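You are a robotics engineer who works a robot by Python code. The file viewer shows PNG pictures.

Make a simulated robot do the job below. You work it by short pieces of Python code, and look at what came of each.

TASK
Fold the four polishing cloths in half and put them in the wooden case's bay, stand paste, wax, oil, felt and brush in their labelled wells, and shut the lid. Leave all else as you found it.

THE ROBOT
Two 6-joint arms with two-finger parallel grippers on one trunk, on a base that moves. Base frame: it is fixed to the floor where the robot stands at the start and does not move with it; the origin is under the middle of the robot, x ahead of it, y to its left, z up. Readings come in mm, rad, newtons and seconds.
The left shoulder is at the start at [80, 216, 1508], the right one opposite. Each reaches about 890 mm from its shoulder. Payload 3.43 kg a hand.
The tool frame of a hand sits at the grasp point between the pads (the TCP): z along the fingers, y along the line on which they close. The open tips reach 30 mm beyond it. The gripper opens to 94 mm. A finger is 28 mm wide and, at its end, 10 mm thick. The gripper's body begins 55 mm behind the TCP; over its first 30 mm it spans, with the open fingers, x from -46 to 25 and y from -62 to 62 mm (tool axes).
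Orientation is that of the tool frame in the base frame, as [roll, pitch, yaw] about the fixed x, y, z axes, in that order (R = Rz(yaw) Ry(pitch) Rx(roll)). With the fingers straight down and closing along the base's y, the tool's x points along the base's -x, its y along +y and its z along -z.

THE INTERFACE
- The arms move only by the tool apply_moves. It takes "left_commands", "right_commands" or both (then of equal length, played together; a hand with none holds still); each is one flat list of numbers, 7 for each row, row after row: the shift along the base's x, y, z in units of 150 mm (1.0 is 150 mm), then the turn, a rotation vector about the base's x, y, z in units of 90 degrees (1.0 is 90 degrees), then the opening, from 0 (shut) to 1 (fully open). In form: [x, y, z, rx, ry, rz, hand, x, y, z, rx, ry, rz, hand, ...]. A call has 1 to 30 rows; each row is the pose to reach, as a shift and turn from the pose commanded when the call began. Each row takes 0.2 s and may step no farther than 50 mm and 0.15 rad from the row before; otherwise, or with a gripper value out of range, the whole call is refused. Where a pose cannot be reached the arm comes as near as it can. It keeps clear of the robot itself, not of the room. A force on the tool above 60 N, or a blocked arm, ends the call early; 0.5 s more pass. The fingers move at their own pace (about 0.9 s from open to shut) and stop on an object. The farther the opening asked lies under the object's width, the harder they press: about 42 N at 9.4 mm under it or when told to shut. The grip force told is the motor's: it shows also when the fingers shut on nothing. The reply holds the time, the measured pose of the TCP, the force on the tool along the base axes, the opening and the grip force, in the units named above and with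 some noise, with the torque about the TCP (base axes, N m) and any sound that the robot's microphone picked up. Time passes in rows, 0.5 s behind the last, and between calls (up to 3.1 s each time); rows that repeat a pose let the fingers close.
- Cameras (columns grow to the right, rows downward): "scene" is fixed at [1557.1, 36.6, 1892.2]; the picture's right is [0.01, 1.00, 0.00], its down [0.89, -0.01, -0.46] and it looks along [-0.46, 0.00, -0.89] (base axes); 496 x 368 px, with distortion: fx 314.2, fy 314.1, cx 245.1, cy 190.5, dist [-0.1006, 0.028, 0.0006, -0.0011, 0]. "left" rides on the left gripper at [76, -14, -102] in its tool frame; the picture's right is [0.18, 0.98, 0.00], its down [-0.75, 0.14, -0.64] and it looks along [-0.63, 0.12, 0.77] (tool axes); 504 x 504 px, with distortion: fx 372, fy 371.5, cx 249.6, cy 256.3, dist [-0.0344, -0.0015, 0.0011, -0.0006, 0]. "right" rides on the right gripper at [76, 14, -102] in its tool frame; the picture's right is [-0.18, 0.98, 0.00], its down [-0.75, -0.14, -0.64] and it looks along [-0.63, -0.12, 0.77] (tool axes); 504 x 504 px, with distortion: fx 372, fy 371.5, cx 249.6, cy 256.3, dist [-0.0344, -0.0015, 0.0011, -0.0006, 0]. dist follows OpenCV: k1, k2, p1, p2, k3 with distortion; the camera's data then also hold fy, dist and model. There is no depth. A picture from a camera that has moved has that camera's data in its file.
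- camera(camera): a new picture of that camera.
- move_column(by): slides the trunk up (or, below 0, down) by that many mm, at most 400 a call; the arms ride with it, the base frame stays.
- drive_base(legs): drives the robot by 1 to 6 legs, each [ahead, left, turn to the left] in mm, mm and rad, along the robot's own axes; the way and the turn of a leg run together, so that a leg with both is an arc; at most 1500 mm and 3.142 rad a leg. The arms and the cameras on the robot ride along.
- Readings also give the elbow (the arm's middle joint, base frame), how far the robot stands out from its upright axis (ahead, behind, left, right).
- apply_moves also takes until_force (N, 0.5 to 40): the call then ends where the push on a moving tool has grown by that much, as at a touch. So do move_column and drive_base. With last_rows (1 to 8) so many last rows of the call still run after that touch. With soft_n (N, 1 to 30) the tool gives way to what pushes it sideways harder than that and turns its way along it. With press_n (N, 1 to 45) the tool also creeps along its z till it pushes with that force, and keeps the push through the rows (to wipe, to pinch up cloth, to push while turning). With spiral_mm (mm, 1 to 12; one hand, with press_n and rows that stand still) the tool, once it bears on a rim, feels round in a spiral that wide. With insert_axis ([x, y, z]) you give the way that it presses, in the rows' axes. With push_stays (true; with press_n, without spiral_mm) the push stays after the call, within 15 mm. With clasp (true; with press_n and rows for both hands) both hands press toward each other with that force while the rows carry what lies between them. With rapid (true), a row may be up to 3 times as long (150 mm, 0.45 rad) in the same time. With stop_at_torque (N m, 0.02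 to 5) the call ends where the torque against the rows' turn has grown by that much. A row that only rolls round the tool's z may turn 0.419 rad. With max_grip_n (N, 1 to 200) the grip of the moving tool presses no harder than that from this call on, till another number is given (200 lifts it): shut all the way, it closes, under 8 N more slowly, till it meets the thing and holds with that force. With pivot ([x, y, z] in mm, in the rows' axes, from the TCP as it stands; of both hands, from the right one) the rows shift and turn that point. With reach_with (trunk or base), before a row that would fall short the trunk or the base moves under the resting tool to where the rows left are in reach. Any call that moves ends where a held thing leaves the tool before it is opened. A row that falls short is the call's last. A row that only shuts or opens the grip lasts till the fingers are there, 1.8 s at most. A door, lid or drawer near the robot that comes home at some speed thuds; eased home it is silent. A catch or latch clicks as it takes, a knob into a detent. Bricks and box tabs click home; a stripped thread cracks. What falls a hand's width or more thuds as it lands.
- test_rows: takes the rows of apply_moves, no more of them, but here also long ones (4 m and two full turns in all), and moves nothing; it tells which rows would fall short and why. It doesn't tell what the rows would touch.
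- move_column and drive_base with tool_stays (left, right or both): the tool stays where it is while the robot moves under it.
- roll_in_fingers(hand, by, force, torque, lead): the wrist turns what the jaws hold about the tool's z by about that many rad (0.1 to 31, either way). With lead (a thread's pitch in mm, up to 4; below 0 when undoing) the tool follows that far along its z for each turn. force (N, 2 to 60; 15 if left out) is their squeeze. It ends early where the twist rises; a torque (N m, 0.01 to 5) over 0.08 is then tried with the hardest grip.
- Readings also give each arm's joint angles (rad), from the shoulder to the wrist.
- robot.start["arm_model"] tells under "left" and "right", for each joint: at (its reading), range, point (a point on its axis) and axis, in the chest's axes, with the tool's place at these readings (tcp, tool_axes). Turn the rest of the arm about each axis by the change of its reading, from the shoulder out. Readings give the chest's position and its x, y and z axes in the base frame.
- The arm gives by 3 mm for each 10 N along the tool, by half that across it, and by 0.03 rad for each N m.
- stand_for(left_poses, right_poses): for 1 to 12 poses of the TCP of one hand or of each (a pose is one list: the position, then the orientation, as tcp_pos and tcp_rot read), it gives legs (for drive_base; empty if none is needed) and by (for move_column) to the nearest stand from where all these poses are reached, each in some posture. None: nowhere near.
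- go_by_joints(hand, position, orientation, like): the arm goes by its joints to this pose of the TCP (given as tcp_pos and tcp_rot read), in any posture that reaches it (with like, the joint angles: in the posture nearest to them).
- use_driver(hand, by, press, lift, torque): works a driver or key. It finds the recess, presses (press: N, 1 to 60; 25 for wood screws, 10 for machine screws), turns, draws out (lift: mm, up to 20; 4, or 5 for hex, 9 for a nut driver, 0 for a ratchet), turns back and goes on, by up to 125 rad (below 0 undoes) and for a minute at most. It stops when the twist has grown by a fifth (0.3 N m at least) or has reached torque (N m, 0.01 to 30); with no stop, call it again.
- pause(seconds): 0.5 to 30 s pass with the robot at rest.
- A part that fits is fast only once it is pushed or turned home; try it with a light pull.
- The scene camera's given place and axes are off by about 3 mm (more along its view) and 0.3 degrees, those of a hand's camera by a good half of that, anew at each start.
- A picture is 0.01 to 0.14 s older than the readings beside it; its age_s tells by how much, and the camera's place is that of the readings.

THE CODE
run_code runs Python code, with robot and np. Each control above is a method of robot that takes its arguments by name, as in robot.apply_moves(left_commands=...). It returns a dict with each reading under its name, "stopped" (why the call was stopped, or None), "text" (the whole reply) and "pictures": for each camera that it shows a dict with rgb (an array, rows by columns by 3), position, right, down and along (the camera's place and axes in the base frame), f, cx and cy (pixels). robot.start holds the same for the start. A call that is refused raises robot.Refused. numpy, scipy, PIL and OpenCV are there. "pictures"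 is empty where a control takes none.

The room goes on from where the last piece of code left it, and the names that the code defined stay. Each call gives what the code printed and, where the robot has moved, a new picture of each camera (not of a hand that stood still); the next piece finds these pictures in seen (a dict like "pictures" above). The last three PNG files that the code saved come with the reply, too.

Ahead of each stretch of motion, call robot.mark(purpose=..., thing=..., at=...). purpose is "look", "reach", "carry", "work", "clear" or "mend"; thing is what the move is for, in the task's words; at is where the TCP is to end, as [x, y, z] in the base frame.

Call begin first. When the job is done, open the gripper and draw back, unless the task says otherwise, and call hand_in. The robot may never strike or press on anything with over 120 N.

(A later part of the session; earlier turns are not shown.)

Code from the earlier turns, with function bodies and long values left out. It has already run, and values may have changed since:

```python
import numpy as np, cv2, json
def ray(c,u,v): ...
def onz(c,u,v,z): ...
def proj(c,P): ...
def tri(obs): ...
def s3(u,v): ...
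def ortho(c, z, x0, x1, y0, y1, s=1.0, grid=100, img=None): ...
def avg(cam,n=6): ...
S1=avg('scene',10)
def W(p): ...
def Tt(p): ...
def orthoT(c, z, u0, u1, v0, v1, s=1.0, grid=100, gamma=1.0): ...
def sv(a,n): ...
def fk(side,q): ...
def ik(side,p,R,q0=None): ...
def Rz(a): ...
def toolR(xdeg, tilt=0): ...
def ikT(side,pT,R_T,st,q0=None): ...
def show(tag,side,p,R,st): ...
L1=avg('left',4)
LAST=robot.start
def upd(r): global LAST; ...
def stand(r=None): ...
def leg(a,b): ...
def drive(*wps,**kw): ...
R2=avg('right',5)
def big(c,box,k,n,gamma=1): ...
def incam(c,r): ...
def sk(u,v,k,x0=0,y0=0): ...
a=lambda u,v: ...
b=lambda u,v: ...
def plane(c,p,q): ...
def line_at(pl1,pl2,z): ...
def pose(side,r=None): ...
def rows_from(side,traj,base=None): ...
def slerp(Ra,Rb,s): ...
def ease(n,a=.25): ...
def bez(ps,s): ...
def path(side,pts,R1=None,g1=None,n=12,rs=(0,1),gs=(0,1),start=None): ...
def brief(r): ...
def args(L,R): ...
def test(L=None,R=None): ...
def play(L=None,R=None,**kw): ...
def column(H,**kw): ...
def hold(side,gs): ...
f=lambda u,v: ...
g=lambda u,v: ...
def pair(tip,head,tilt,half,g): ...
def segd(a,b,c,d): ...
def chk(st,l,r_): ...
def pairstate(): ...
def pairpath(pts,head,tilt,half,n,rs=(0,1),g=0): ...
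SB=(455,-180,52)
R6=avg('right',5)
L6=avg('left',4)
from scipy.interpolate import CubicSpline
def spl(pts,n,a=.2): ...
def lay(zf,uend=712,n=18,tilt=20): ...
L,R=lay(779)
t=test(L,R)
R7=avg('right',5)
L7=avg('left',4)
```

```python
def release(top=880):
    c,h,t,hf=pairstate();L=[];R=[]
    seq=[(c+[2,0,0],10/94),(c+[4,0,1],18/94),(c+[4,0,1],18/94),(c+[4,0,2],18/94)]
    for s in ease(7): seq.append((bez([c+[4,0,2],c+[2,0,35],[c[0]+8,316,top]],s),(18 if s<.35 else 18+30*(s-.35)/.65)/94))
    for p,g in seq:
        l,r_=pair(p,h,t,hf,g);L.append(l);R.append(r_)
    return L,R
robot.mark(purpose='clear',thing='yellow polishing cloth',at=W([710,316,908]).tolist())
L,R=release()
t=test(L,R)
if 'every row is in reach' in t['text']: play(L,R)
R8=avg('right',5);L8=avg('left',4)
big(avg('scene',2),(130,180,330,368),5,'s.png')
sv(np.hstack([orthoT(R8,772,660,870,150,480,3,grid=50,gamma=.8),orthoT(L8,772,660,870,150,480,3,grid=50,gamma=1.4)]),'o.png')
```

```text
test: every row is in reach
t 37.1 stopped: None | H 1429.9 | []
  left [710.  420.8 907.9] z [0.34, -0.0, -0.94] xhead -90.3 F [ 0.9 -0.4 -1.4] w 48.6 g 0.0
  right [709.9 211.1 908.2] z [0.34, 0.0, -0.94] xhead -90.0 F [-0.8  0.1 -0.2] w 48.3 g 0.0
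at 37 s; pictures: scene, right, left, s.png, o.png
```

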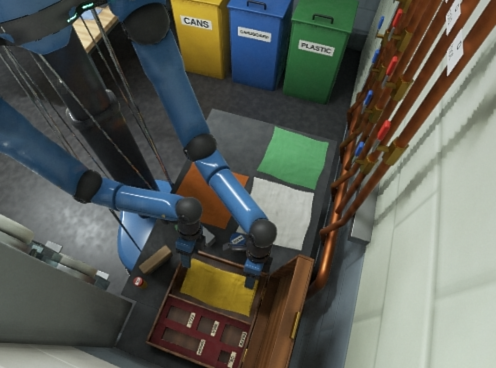

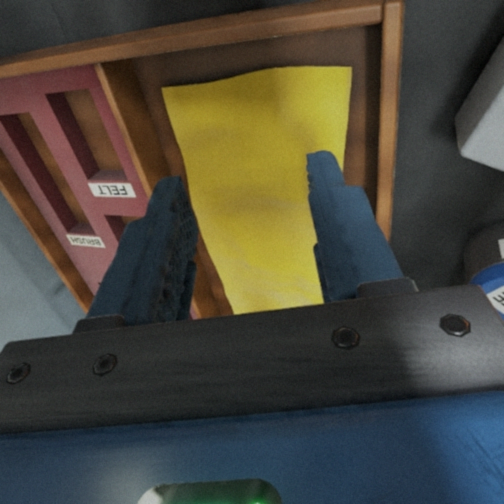

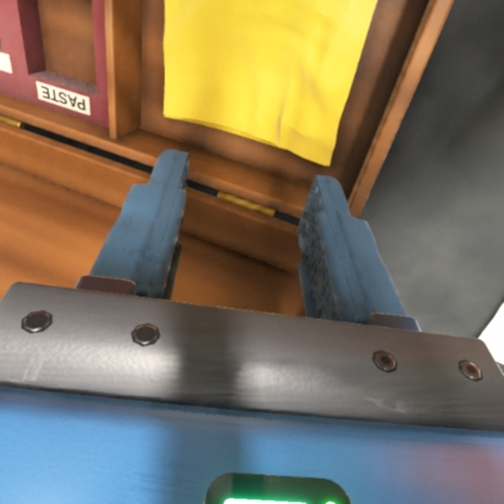

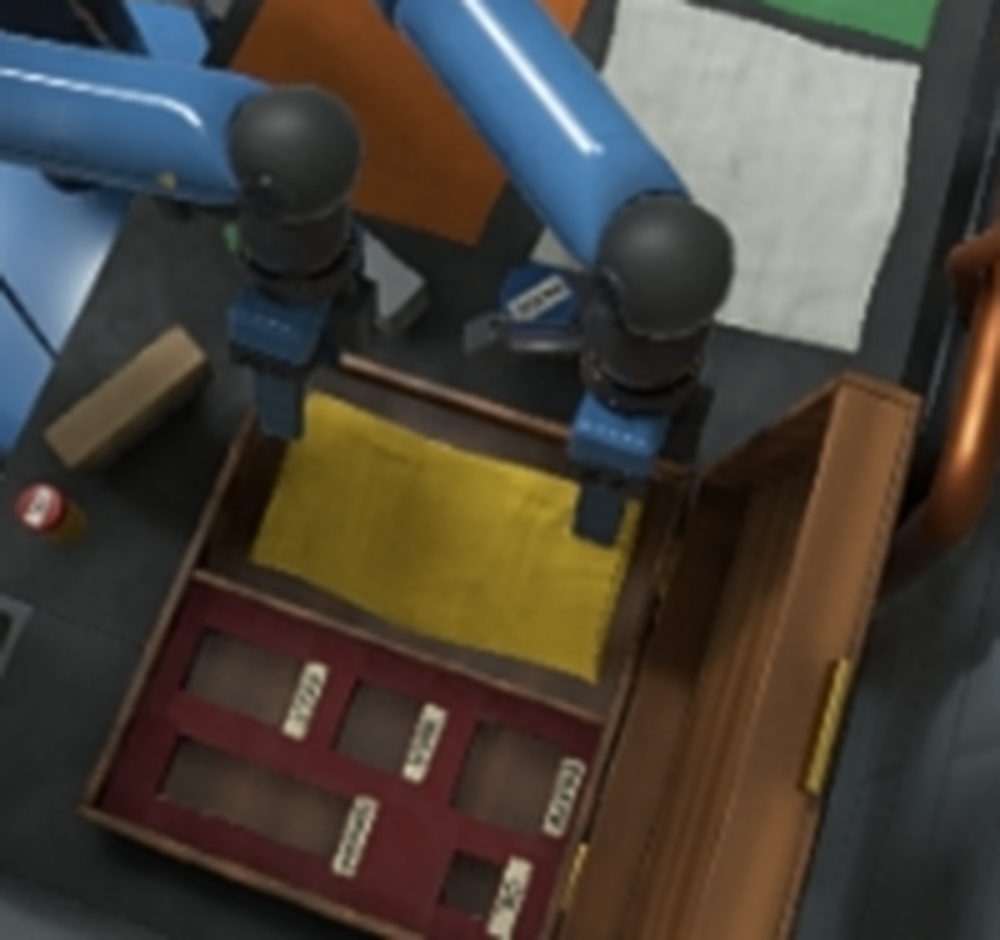

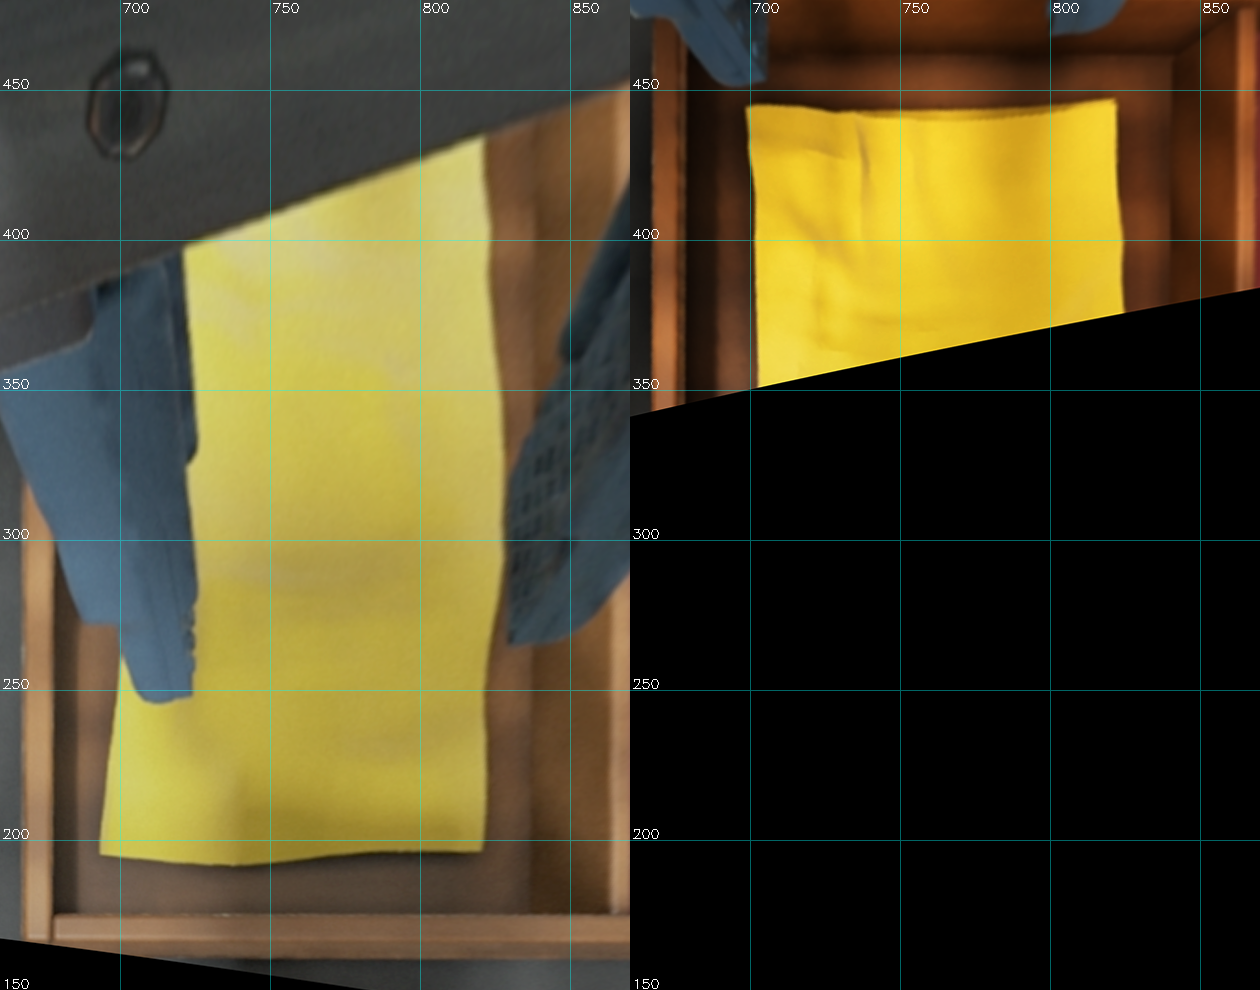

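```python
print('orange corner',Tt(onz(R2,*s3(743,441),762)),Tt(onz(R2,*s3(1127,788),762)))
def via_stand(st_to,p,R_):
    a=stand();Ra=Rz(np.radians(a[2]-st_to[2]))
    return np.array([a[0],a[1],0])+Ra@(np.array(p,float)-[st_to[0],st_to[1],0]),Ra@R_
SO=(440,-300,85)
gl,gr=np.array([318,152,875.]),np.array([526,141,875.]);hd=np.degrees(np.arctan2(*(gr-gl)[[1,0]]))
for z,t_ in[(791,0),(970,20)]: chk(SO+(1430,),(gl*[1,1,0]+[0,0,z],toolR(hd,t_)),(gr*[1,1,0]+[0,0,z],toolR(hd,t_)))
pl,Rl=via_stand(SO,gl,toolR(hd));pr,Rr=via_stand(SO,gr,toolR(hd));print(pl,pr)
L=path('left',[pl],Rl,48/94,n=9);R=path('right',[pr],Rr,48/94,n=9)
t=test(L,R)
if 'every row is in reach' in t['text']:
    robot.mark(purpose='reach',thing='orange polishing cloth',at=W([422,146,797]).tolist())
    play(L,R);drive(SO);brief(LAST)
    R9=avg('right',4);L9=avg('left',3)
    sv(np.hstack([orthoT(L9,762,250,600,-30,320,2,grid=50),orthoT(R9,762,250,600,-30,320,2,grid=50)]),'o.png')
```

```text
orange corner [532.6  12.8 762. ] [549.4 268.4 762. ]
[318. 152. 791.] [526. 141. 791.] err 0.0 0.0 mar 0.55(j4) 0.58(j4) gap 208 relbow [ 630. -150. 1079.]
[318. 152. 970.] [526. 141. 970.] err 0.0 0.0 mar 0.35(j4) 0.33(j4) gap 208 relbow [ 647. -207. 1068.]
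[595.  266.9 875. ] [764.2 145.5 875. ]
test: every row is in reach
t 39.3 stopped: None | H 1429.9 | []
  left [595.  265.9 875.3] z [0.0, 0.0, -1.0] xhead -35.5 F [ 1.3  0.8 -0.1] w 48.6 g 0.1
  right [764.  146.  875.6] z [0.0, 0.0, -1.0] xhead -35.4 F [-0.2  1.4  0.9] w 48.3 g 0.0
drive [[-118.89, -31.4, 0.57]] None -> [ 439.5 -300.7   84.9 1429.8]
t 41.4 stopped: None | H 1429.8 | []
  left [318.5 151.3 875. ] z [0.0, 0.0, -1.0] xhead -3.0 F [ 0.9 -0.5 -1.1] w 48.6 g 0.2
  right [526.1 140.2 875. ] z [0.0, 0.0, -1.0] xhead -2.9 F [-1.  -1.   0.7] w 48.3 g 0.1
at 41 s; pictures: scene, right, left, o.png
```

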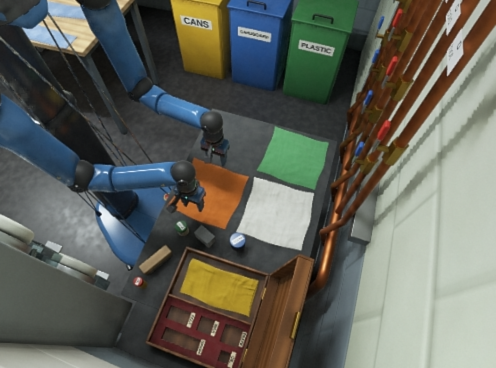

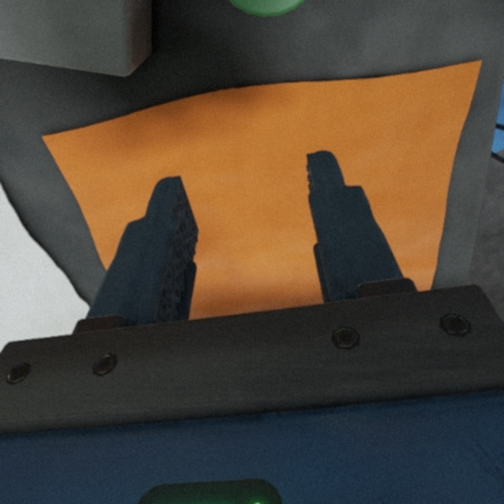

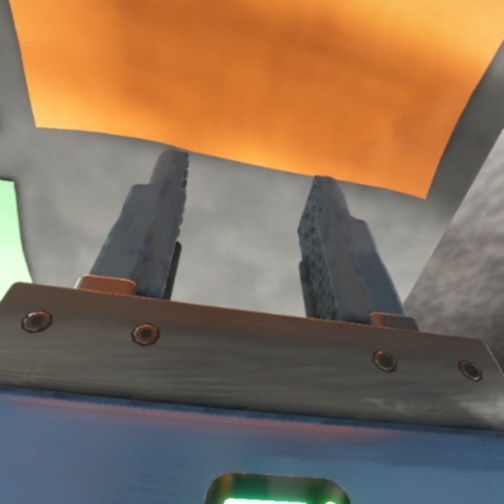

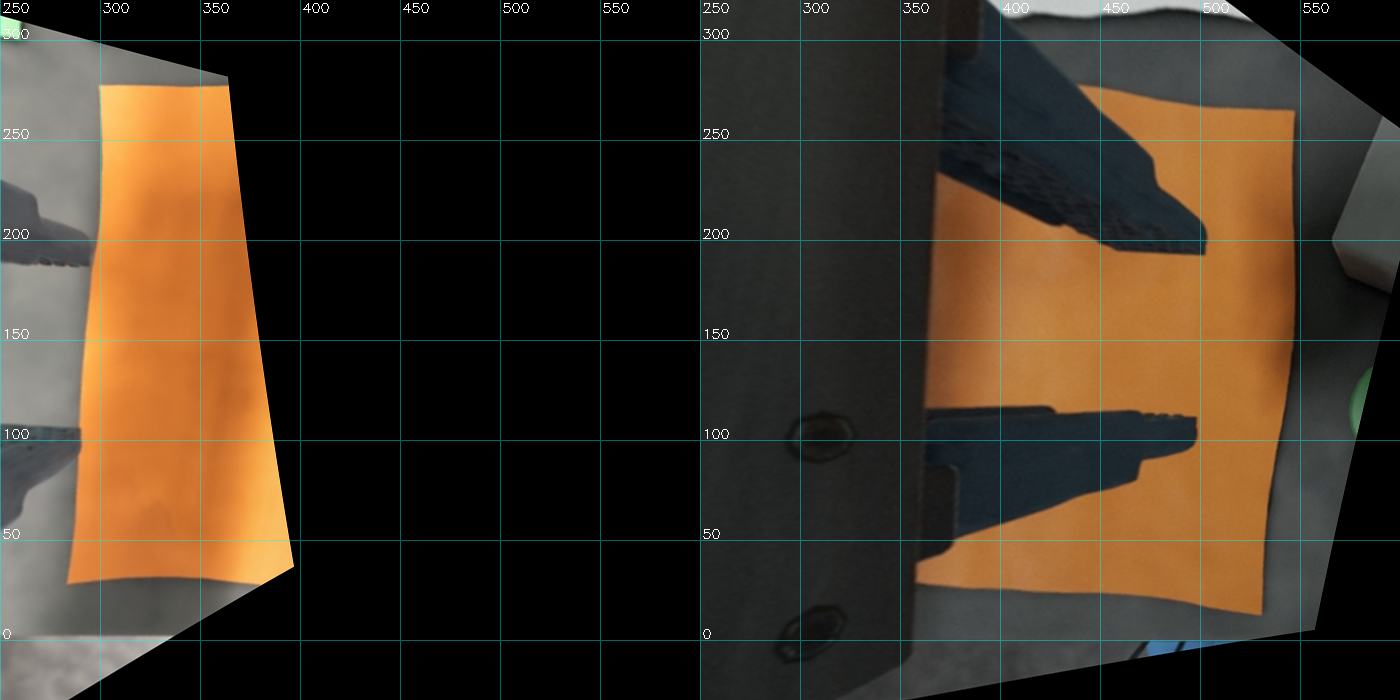

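```python
def pinch(a,b,thing,n=5):
    a=np.array(a,float);b=np.array(b,float);hd=np.degrees(np.arctan2(b[1]-a[1],b[0]-a[0]))
    L=path('left',[[*a,820],[*a,793.5]],toolR(hd),48/94,n=n,rs=(0,.7));R=path('right',[[*b,820],[*b,793.5]],toolR(hd),48/94,n=n,rs=(0,.7))
    t=test(L,R)
    if 'every row is in reach' not in t['text']: return
    play(L,R)
    robot.mark(purpose='work',thing=thing,at=W([*((a+b)/2),791]).tolist())
    gs=[48/94]*4+[w/94 for w in(42,36,30,24,18,12,6,0,0)]
    return play(hold('left',gs),hold('right',gs),press_n=8)
r=pinch((314,153.5),(524,140.5),'orange polishing cloth')
```

```text
test: every row is in reach
t 42.8 stopped: None | H 1429.9 | []
  left [314.1 152.8 794.2] z [-0.0, 0.0, -1.0] xhead -3.6 F [-0.2  0.7 -0.4] w 48.6 g 0.0
  right [523.9 139.7 794.3] z [0.0, 0.0, -1.0] xhead -3.4 F [-0.1 -0.3  1.6] w 48.3 g 0.0
t 47.4 stopped: None | H 1429.9 | []
  left [314.5 151.8 791.4] z [0.0, 0.0, -1.0] xhead -3.4 F [ 0.2 -1.2  9.2] w 2.3 g 39.2
  right [523.8 138.4 791.8] z [-0.0, -0.0, -1.0] xhead -3.3 F [-1.6 -2.4  8.5] w 2.3 g 41.7
at 47 s; pictures: scene, right, left
```

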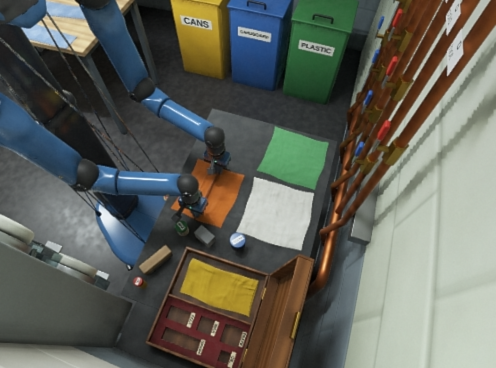

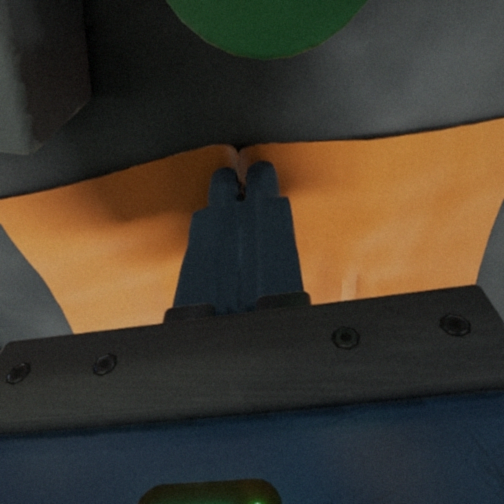

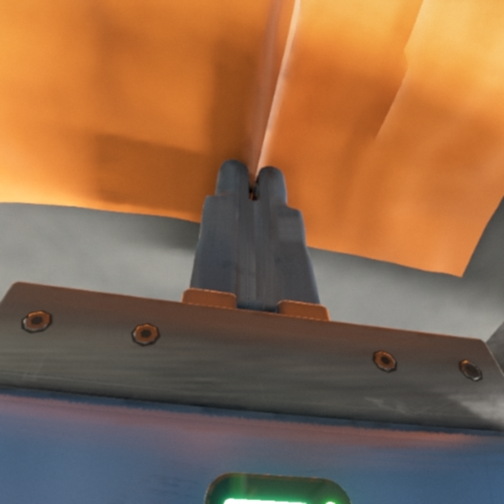

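```python
def lift(thing,top=952,back=0):
    c,h,t,hf=pairstate();L=[];R=[];y=np.array([-np.sin(np.radians(h)),np.cos(np.radians(h)),0])
    robot.mark(purpose='work',thing=thing+' (fold)',at=W([c[0],c[1],top+28]).tolist())
    for s in ease(13):
        p=c+[0,0,(top-c[2])*s]-y*back*max(0,(s-.5)/.5)**2
        l,r_=pair(p,h,20*float(np.clip((s-.4)/.6,0,1)),hf,0);L.append(l);R.append(r_)
    t=test(L,R)
    if 'every row is in reach' in t['text']: return play(L,R)
r=lift('orange polishing cloth')
if r and min(r['left_gripper_width'],r['right_gripper_width'])>1.5:
    robot.mark(purpose='carry',thing='orange polishing cloth',at=W([702,316,810]).tolist())
    drive(SB);print(pairstate())
    L,R=pairpath([[800,270,955],[865,316,945]],-90,20,pairstate()[3],12)
    t=test(L,R)
    if 'every row is in reach' in t['text']: play(L,R)
```

```text
test: every row is in reach
t 50.3 stopped: None | H 1429.9 | []
  left [313.4 141.7 976.6] z [0.02, 0.34, -0.94] xhead -3.9 F [ 2.7  0.5 -2.9] w 2.3 g 38.6
  right [523.2 128.6 976.9] z [0.03, 0.34, -0.94] xhead -4.0 F [-0.5 -0.3  0.2] w 2.3 g 41.9
drive [[121.23, 31.14, -0.58]] None -> [ 454.  -181.5   51.8 1429.9]
(array([682. , 205.6, 949.3]), np.float64(-36.67864457795656), np.float64(20.058592314874826), np.float64(105.0304166826044))
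test: every row is in reach
t 55.7 stopped: None | H 1429.9 | []
  left [855.9 422.6 972.6] z [0.34, -0.0, -0.94] xhead -90.1 F [-0.9 -1.8 -0.6] w 2.3 g 38.7
  right [855.8 213.2 971.9] z [0.34, -0.0, -0.94] xhead -90.0 F [-0.8  1.3  0.3] w 2.3 g 41.8
at 56 s; pictures: scene, right, left
```

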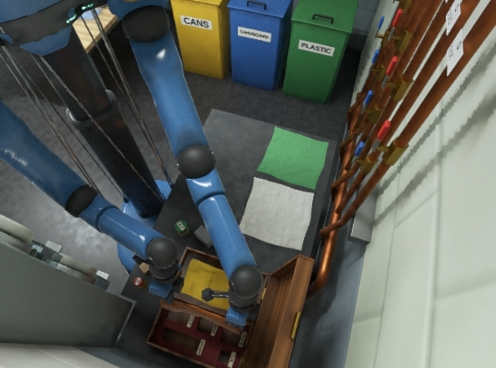

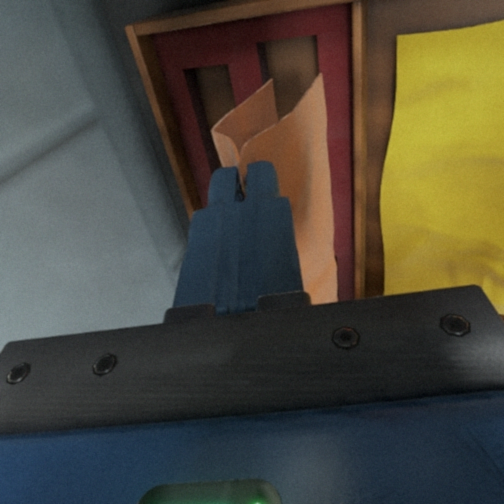

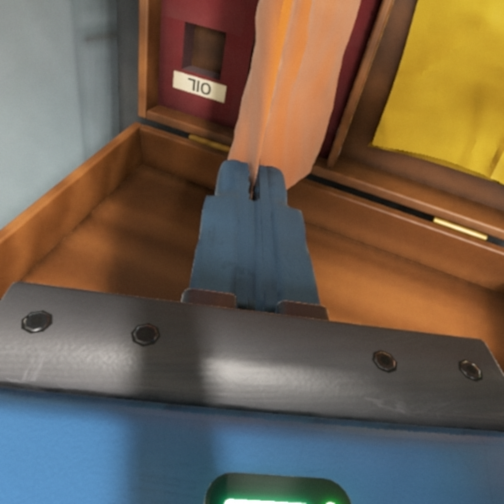

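```python
h5=lambda u,v:sk(u,v,5,130,180)
R10=avg('right',3);L10=avg('left',3)
for a_,b_ in[((309,393),(351,67)),((252,561),(163,87))]:
    p,e=tri([(S1,*h5(*a_)),(R8,*b_)]);print(Tt(p),e)
p,e=tri([(R10,397,36),(R8,163,87)]);print(Tt(p),e)
p,e=tri([(L10,372,145),(L8,164,116)]);print(Tt(p),e)
L,R=lay(783,uend=712)
t=test(L,R)
if 'every row is in reach' in t['text']: play(L,R)
big(avg('scene',2),(130,180,330,368),5,'s.png')
```

```text
[697.3 191.  777.6] [5.7, 5.7]
[823.1 195.5 767.9] [2.5, 2.5]
[820.  197.2 770. ] [0.3, 0.3]
[820.1 445.8 773.7] [0.4, 0.4]
test: every row is in reach
t 60.5 stopped: None | H 1429.9 | []
  left [701.4 420.3 811.1] z [0.34, 0.0, -0.94] xhead -90.0 F [ 1.5 -2.2 -1.5] w 2.3 g 38.4
  right [701.5 210.6 811.6] z [0.34, 0.01, -0.94] xhead -89.8 F [0.7 1.7 2.2] w 2.3 g 41.8
at 60 s; pictures: scene, right, left, s.png
```

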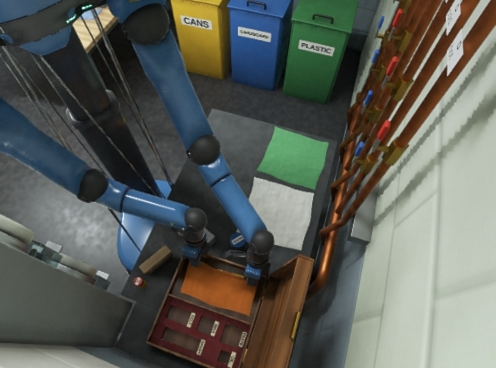

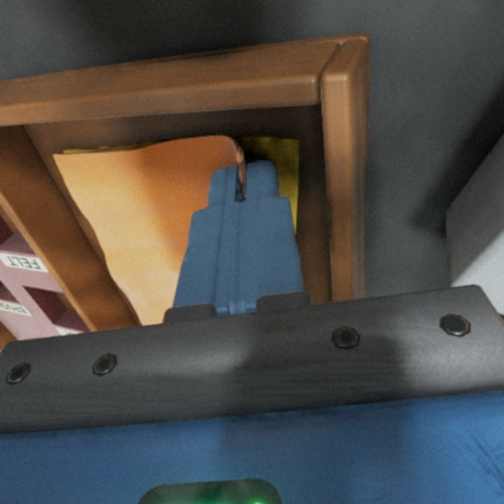

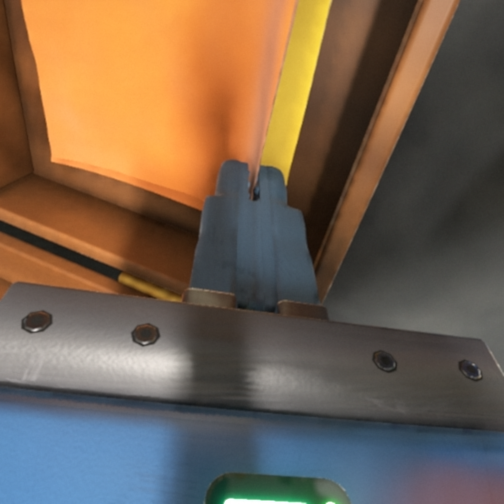

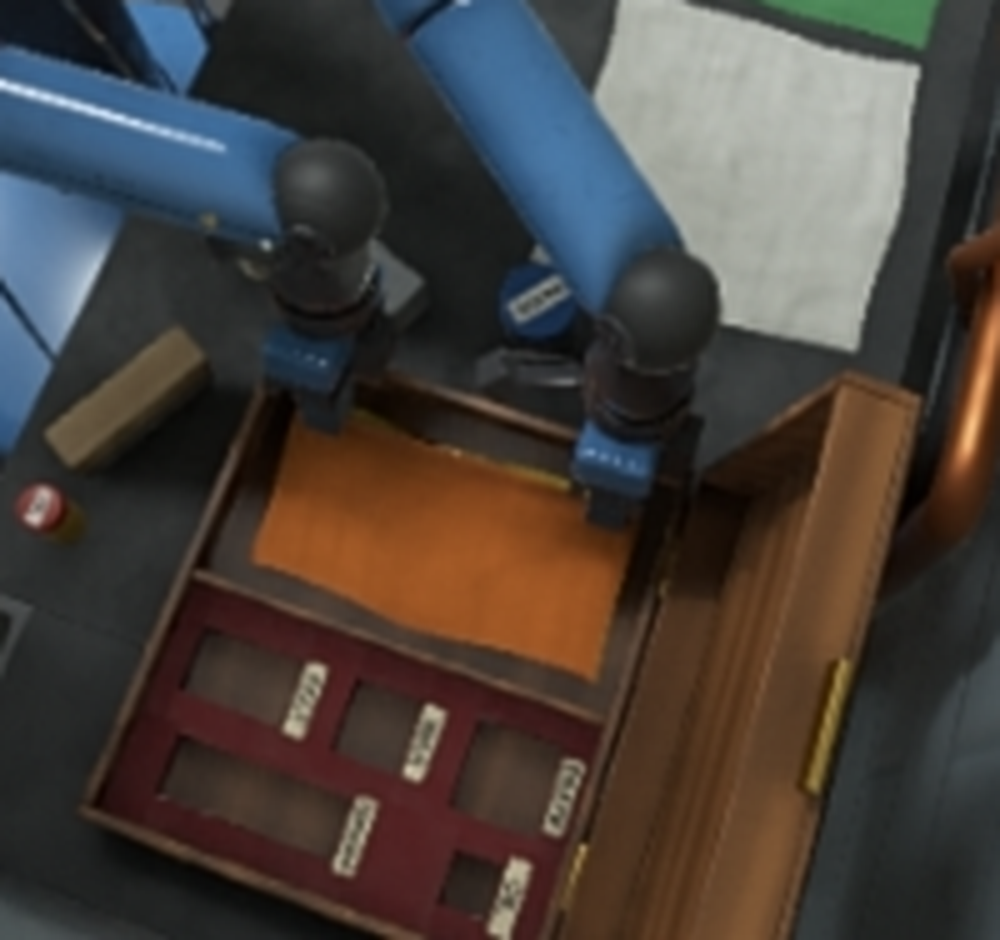

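```python
robot.mark(purpose='clear',thing='orange polishing cloth',at=W([710,316,908]).tolist())
L,R=release()
t=test(L,R)
if 'every row is in reach' in t['text']: play(L,R)
R11=avg('right',5);L11=avg('left',4)
sv(np.hstack([orthoT(R11,775,660,870,150,480,3,grid=50,gamma=.8),orthoT(L11,775,660,870,150,480,3,grid=50,gamma=1.4)]),'o.png')
SG=(385,-160,100);SW=(430,-165,88)
for st,a_,b_ in[(SG+(1335,),(42,435),(253,428)),(SW+(1385,),(316,430),(527,436))]:
    for z in(791,865): chk(st,(np.array([*a_,z]),toolR(0)),(np.array([*b_,z]),toolR(0)))
# near leg of the table, from the left start picture
for uv in[(0,28),(124,0),(30,38),(45,0)]:
    print([Tt(onz(L1,*uv,z)).round() for z in(300,500,700)])
```

```text
test: every row is in reach
t 63.0 stopped: None | H 1429.8 | []
  left [709.1 421.  908.3] z [0.35, 0.0, -0.94] xhead -89.9 F [ 1.   0.1 -1.6] w 48.3 g 0.0
  right [710.  210.7 909. ] z [0.34, -0.0, -0.94] xhead -90.2 F [-0.4  0.7  0. ] w 47.9 g 0.0
[ 42 435 791] [253 428 791] err 0.0 0.0 mar 0.58(j4) 0.61(j2) gap 206 relbow [ 428.  178. 1092.]
[ 42 435 865] [253 428 865] err 0.0 0.0 mar 0.31(j4) 0.34(j4) gap 205 relbow [ 436.  166. 1077.]
[316 430 791] [527 436 791] err 0.0 0.0 mar 0.61(j4) 0.62(j2) gap 211 relbow [ 593.  148. 1117.]
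[316 430 865] [527 436 865] err 0.0 0.0 mar 0.35(j4) 0.41(j4) gap 211 relbow [ 598.  126. 1098.]
[array([ 176., -107.,  300.]), array([ 95., -17., 500.]), array([ 15.,  73., 700.])]
[array([  8., 104., 300.]), array([-34., 145., 500.]), array([-76., 186., 700.])]
[array([166., -48., 300.]), array([ 88.,  28., 500.]), array([  9., 104., 700.])]
[array([ 82., -33., 300.]), array([ 23.,  39., 500.]), array([-36., 112., 700.])]
at 63 s; pictures: scene, right, left, o.png
```

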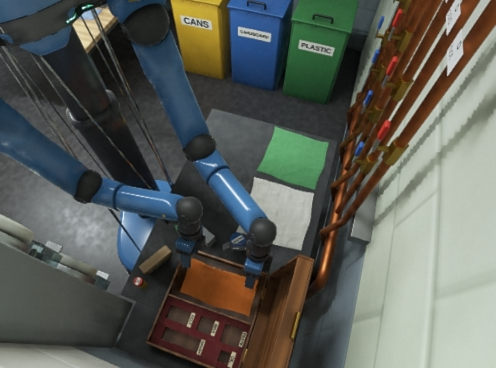

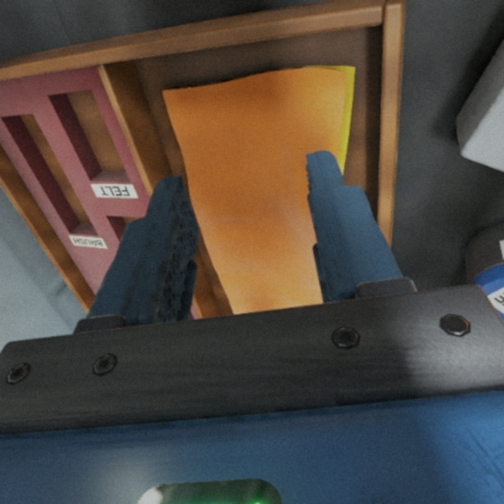

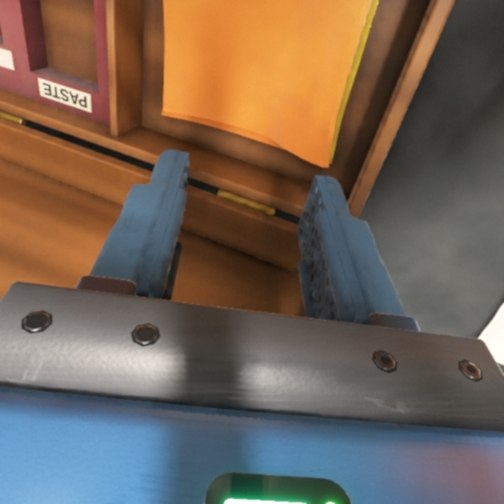

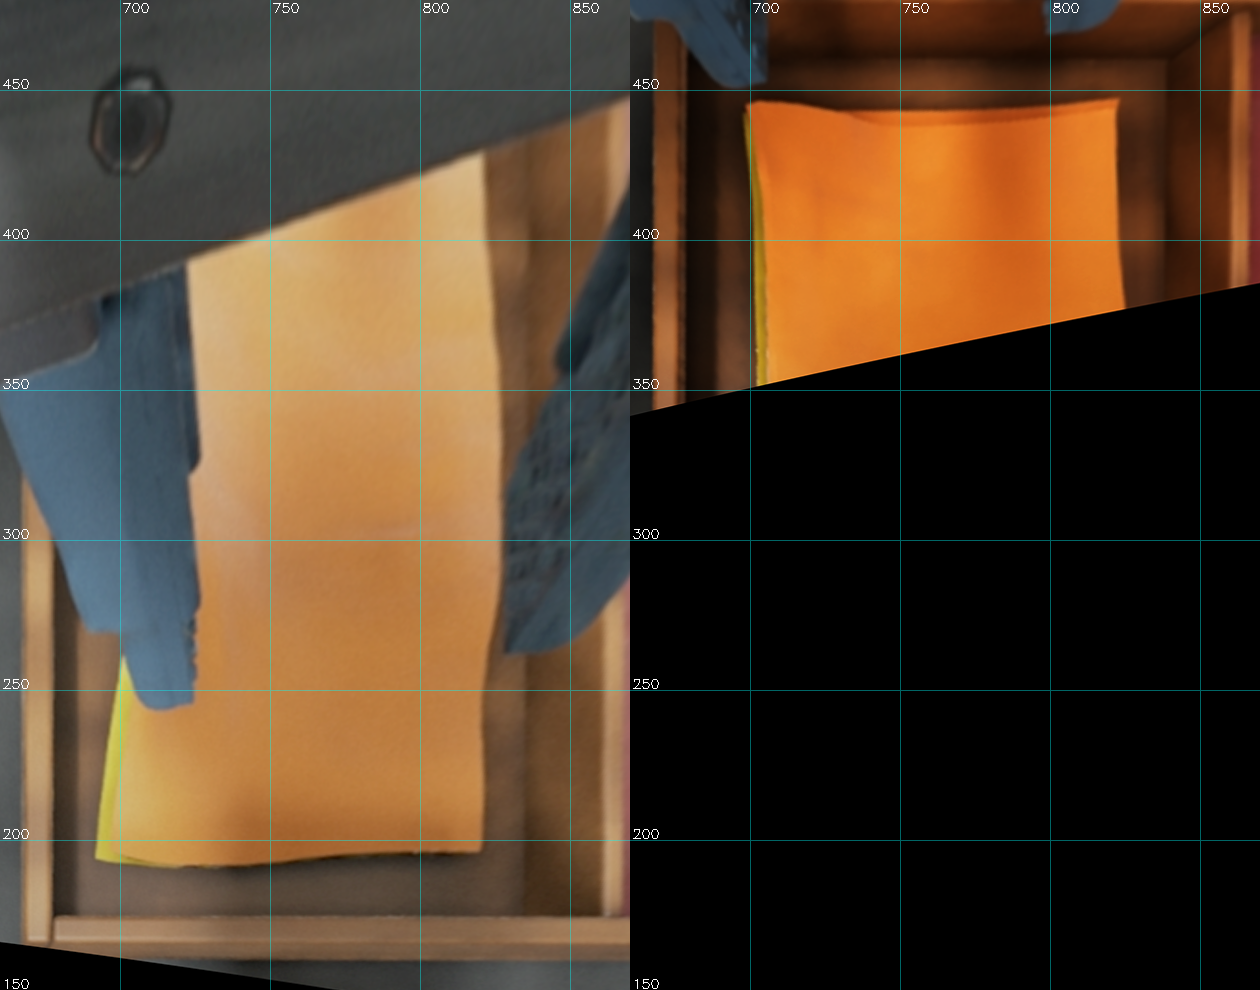

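```python
def goto_far(ST,H,a,b,thing,back=130):
    a=np.array(a,float);b=np.array(b,float);hd=np.degrees(np.arctan2(b[1]-a[1],b[0]-a[0]))
    d=np.array([np.cos(np.radians(ST[2])),np.sin(np.radians(ST[2]))])*back
    z=870+stand()[3]-H
    pl,Rl=via_stand(ST,[*(a-d),z],toolR(hd,10));pr,Rr=via_stand(ST,[*(b-d),z],toolR(hd,10));print(pl,pr)
    L=path('left',[pl],Rl,48/94,n=9);R=path('right',[pr],Rr,48/94,n=9)
    t=test(L,R)
    if 'every row is in reach' not in t['text']: return False
    robot.mark(purpose='reach',thing=thing,at=W([*((a+b)/2),794]).tolist())
    play(L,R);r=drive(ST)
    if r['stopped']: return False
    column(H)
    L=path('left',[[*a,860]],toolR(hd),48/94,n=6);R=path('right',[[*b,860]],toolR(hd),48/94,n=6)
    t=test(L,R)
    if 'every row is in reach' not in t['text']: return False
    play(L,R);return True
ok=goto_far(SG,1335,(42,435),(253,428),'green polishing cloth')
if ok:
    R12=avg('right',4);L12=avg('left',3)
    sv(np.hstack([orthoT(L12,762,-30,320,260,610,2,grid=50),orthoT(R12,762,-30,320,260,610,2,grid=50)]),'o.png')
```

```text
[589.9 370.7 964.8] [725.3 208.7 964.8]
test: every row is in reach
t 65.3 stopped: None | H 1429.9 | []
  left [590.7 371.  965.1] z [0.13, 0.11, -0.99] xhead -50.0 F [ 1.2  0.7 -1.4] w 48.3 g 0.0
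  right [725.2 209.3 964.6] z [0.13, 0.12, -0.98] xhead -50.0 F [-0.1 -1.4  0.8] w 47.9 g 0.0
drive [[2.11, 75.28, 0.84]] None -> [ 383.2 -159.6  100.2 1429.9]
column None [ 382.2 -160.2  100.2 1335.3]
test: every row is in reach
t 71.6 stopped: None | H 1335.4 | []
  left [ 42.3 434.3 859.5] z [-0.0, 0.0, -1.0] xhead -2.0 F [-0.2  0.3 -0.8] w 48.3 g 0.0
  right [253.8 426.7 860. ] z [-0.0, -0.0, -1.0] xhead -2.2 F [-0.1 -0.9  2. ] w 47.9 g 0.1
at 72 s; pictures: scene, right, left, o.png
```

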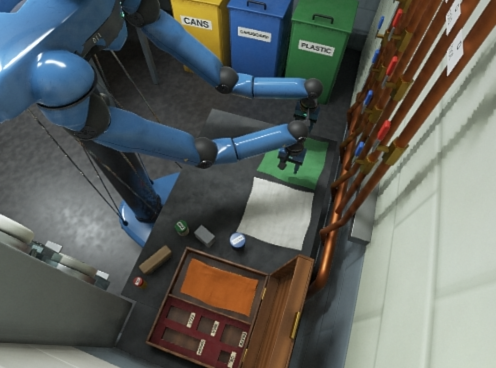

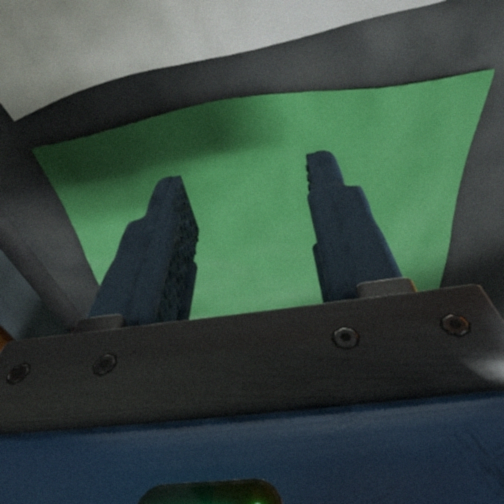

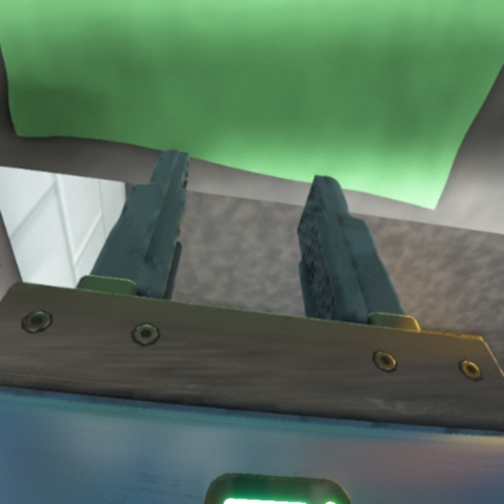

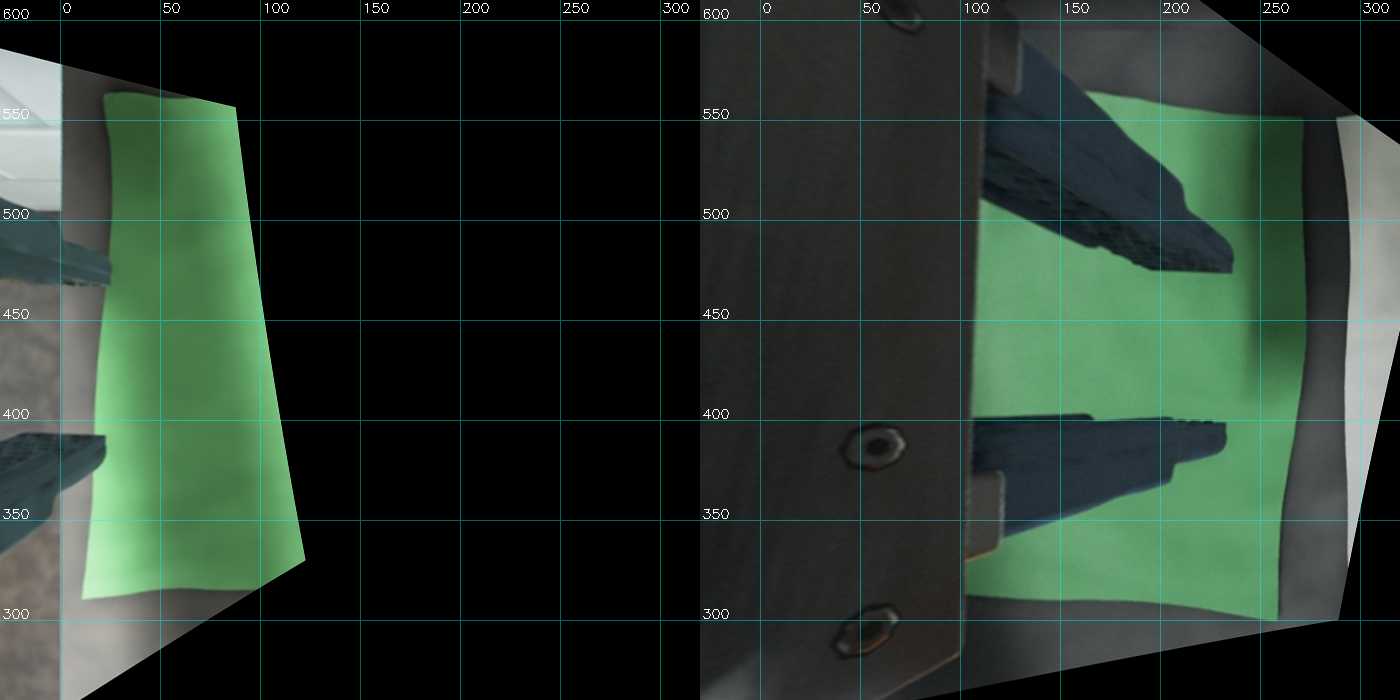

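```python
r=pinch((41,438),(250,428),'green polishing cloth')
```

```text
test: every row is in reach
t 73.0 stopped: None | H 1335.3 | []
  left [ 41.  438.9 793.1] z [-0.0, -0.0, -1.0] xhead -2.5 F [0.4 0.8 0.2] w 48.3 g 0.1
  right [249.9 429.4 792.7] z [-0.0, -0.0, -1.0] xhead -2.2 F [ 0.4 -0.7  1.2] w 47.9 g 0.0
t 82.2 stopped: None | H 1335.3 | []
  left [ 41.3 439.  791.4] z [-0.0, 0.0, -1.0] xhead -2.9 F [-0.2  0.7  6.7] w 2.3 g 42.0
  right [249.  428.6 791.8] z [0.0, 0.0, -1.0] xhead -2.3 F [-0.1 -2.7  8.7] w 2.7 g 17.7
at 82 s; pictures: scene, right, left
```

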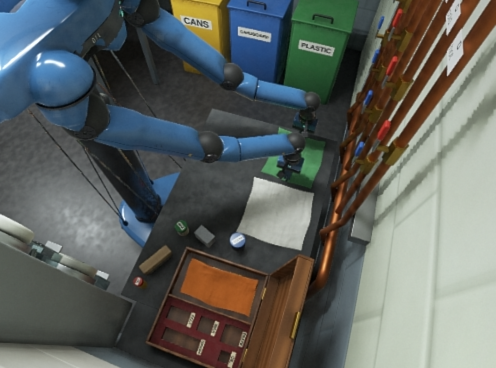

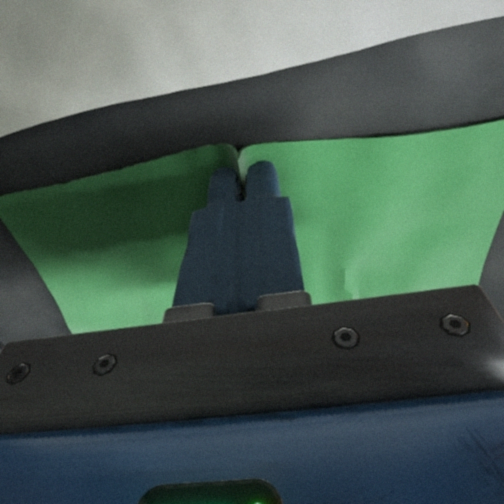

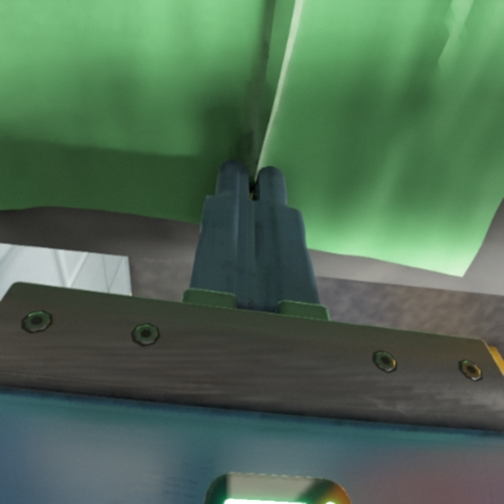

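```python
def lift_far(thing):
    st=stand();h=np.radians(st[2]);c,hd,t_,hf=pairstate()
    tgt=np.array([st[0]+480*np.cos(h)-60*np.sin(h),st[1]+480*np.sin(h)+60*np.cos(h),952])
    robot.mark(purpose='work',thing=thing+' (fold)',at=W(tgt+[0,0,28]).tolist())
    column(1430);brief(LAST)
    if min(LAST['left_gripper_width'],LAST['right_gripper_width'])<1.5: return
    c,hd,t_,hf=pairstate()
    L,R=pairpath([[c[0],c[1],945],tgt],hd,20,hf,12)
    t=test(L,R)
    if 'every row is in reach' in t['text']: return play(L,R)
r=lift_far('green polishing cloth')
```

```text
column None [ 382.  -159.4  100.2 1429.2]
t 84.0 stopped: None | H 1429.2 | []
  left [ 40.9 438.9 880.8] z [0.0, -0.01, -1.0] xhead -2.9 F [ 2.2  0.3 -1.8] w 2.3 g 41.7
  right [249.2 428.7 881.7] z [0.0, 0.0, -1.0] xhead -2.3 F [-1.7 -1.5  1.2] w 2.7 g 17.9
test: every row is in reach
t 86.9 stopped: None | H 1429.2 | []
  left [134.3 294.1 980.9] z [0.01, 0.34, -0.94] xhead -2.5 F [ 0.4  1.3 -1.6] w 2.3 g 41.7
  right [342.8 284.8 980.8] z [0.02, 0.34, -0.94] xhead -2.7 F [-0.2  0.5  0.8] w 2.7 g 18.2
at 87 s; pictures: scene, right, left
```

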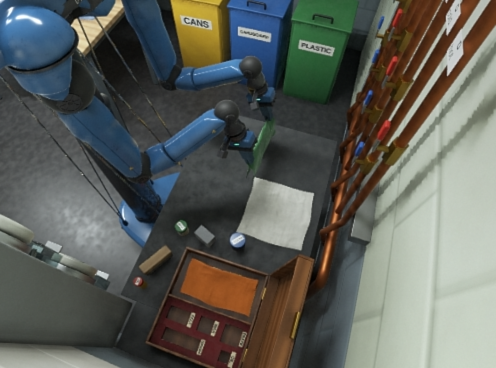

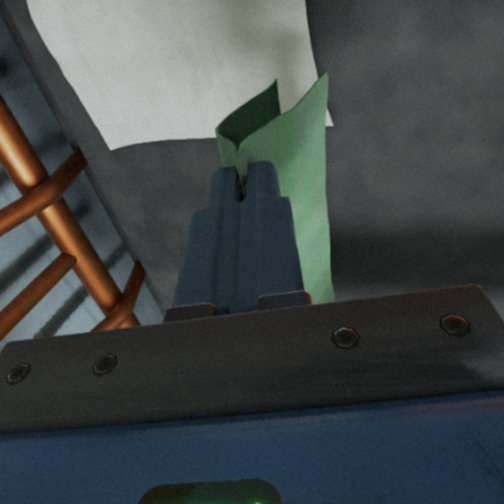

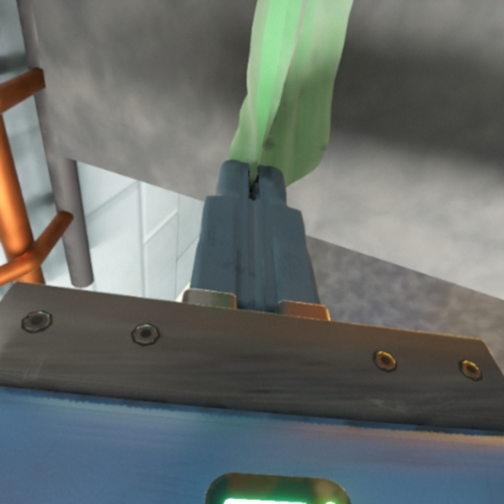

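```python
def carry_lay(thing,zf,uend=712):
    robot.mark(purpose='carry',thing=thing,at=W([uend-10,316,zf+28]).tolist())
    r=drive(SB)
    if r['stopped']: return
    c,h,t_,hf=pairstate();print(c,h)
    L,R=pairpath([[810,280,955],[865,316,943]],-90,20,hf,11)
    pts=[[865,316,943],[858,316,912],[815,316,882],[770,316,838+(zf-778)*.4],[735,316,zf+19],[uend,316,zf]]
    for p in spl(pts,18):
        l,r_=pair(p,-90,20,hf,0);L.append(l);R.append(r_)
    t=test(L,R)
    if 'every row is in reach' in t['text']: return play(L,R)
r=carry_lay('green polishing cloth',786)
big(avg('scene',2),(130,180,330,368),5,'s.png')
```

```text
drive [[-1.96, -77.76, -0.84]] None -> [ 454.1 -179.9   51.1 1429.2]
[708.3 228.9 952.7] -51.66909094207038
test: every row is in reach
t 96.6 stopped: None | H 1429.2 | []
  left [702.8 419.9 814.2] z [0.34, 0.0, -0.94] xhead -90.0 F [ 3.1 -3.1 -1.1] w 2.3 g 42.0
  right [701.8 211.5 813.9] z [0.35, -0.0, -0.94] xhead -90.1 F [0.2 0.1 1.5] w 2.7 g 17.9
at 97 s; pictures: scene, right, left, s.png
```

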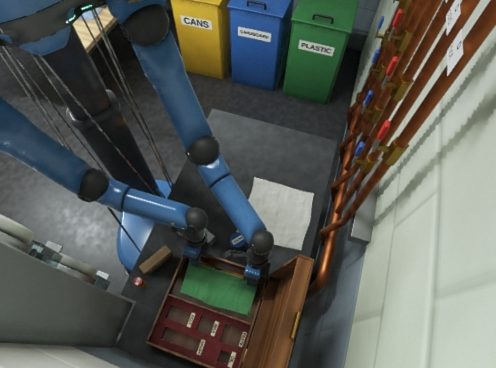

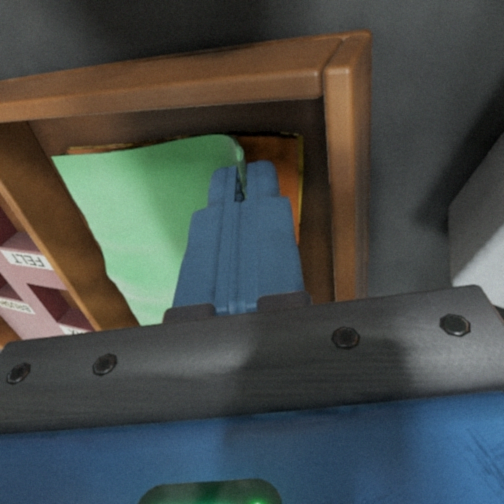

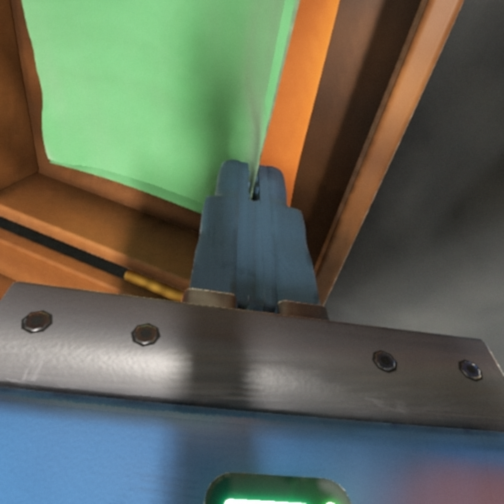

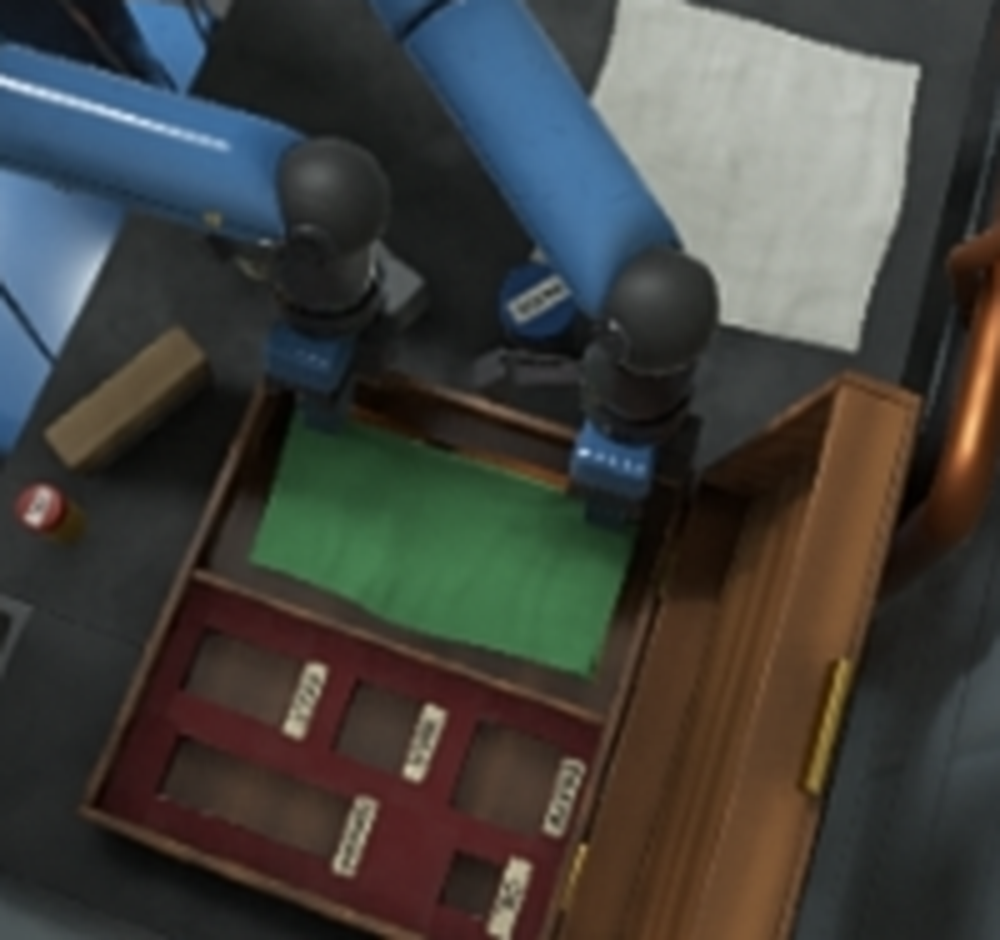

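```python
robot.mark(purpose='clear',thing='green polishing cloth',at=W([710,316,908]).tolist())
L,R=release()
t=test(L,R)
if 'every row is in reach' in t['text']: play(L,R)
R13=avg('right',5);L13=avg('left',4)
sv(np.hstack([orthoT(R13,778,660,870,150,480,3,grid=50,gamma=.8),orthoT(L13,778,660,870,150,480,3,grid=50,gamma=1.4)]),'o2.png')
ok=goto_far(SW,1385,(316,430),(527,436),'white polishing cloth')
if ok:
    R14=avg('right',4);L14=avg('left',3)
    sv(np.hstack([orthoT(L14,762,250,600,260,610,2,grid=50),orthoT(R14,762,250,600,260,610,2,grid=50)]),'o.png')
```

```text
test: every row is in reach
t 99.3 stopped: None | H 1429.2 | []
  left [710.2 420.3 908.2] z [0.35, -0.0, -0.94] xhead -90.2 F [ 0.2 -0.8 -2.3] w 48.3 g 0.1
  right [710.4 211.2 908.3] z [0.33, 0.0, -0.94] xhead -89.9 F [-0.3  0.2 -0.8] w 48.3 g 0.0
[639.8 262.7 914.2] [812.1 140.8 914.2]
test: every row is in reach
t 101.5 stopped: None | H 1429.2 | []
  left [639.6 262.4 914.2] z [0.1, 0.15, -0.98] xhead -35.2 F [ 1.5  0.9 -0.4] w 48.3 g 0.0
  right [812.3 140.6 914.4] z [0.1, 0.14, -0.98] xhead -35.6 F [-0.2 -0.4  1. ] w 48.3 g 0.0
drive [[5.93, 29.37, 0.64]] None -> [ 431.  -164.1   87.8 1429.2]
column None [ 430.  -164.9   87.8 1385.1]
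test: every row is in reach
t 106.6 stopped: None | H 1385.2 | []
  left [315.7 429.5 859.9] z [-0.0, 0.0, -1.0] xhead 1.7 F [ 0.3 -0.2 -1.9] w 48.3 g 0.0
  right [527.6 435.6 860.4] z [-0.0, -0.0, -1.0] xhead 1.5 F [ 0.  -0.6  0.1] w 48.3 g 0.0
at 107 s; pictures: scene, right, left, o2.png, o.png
```

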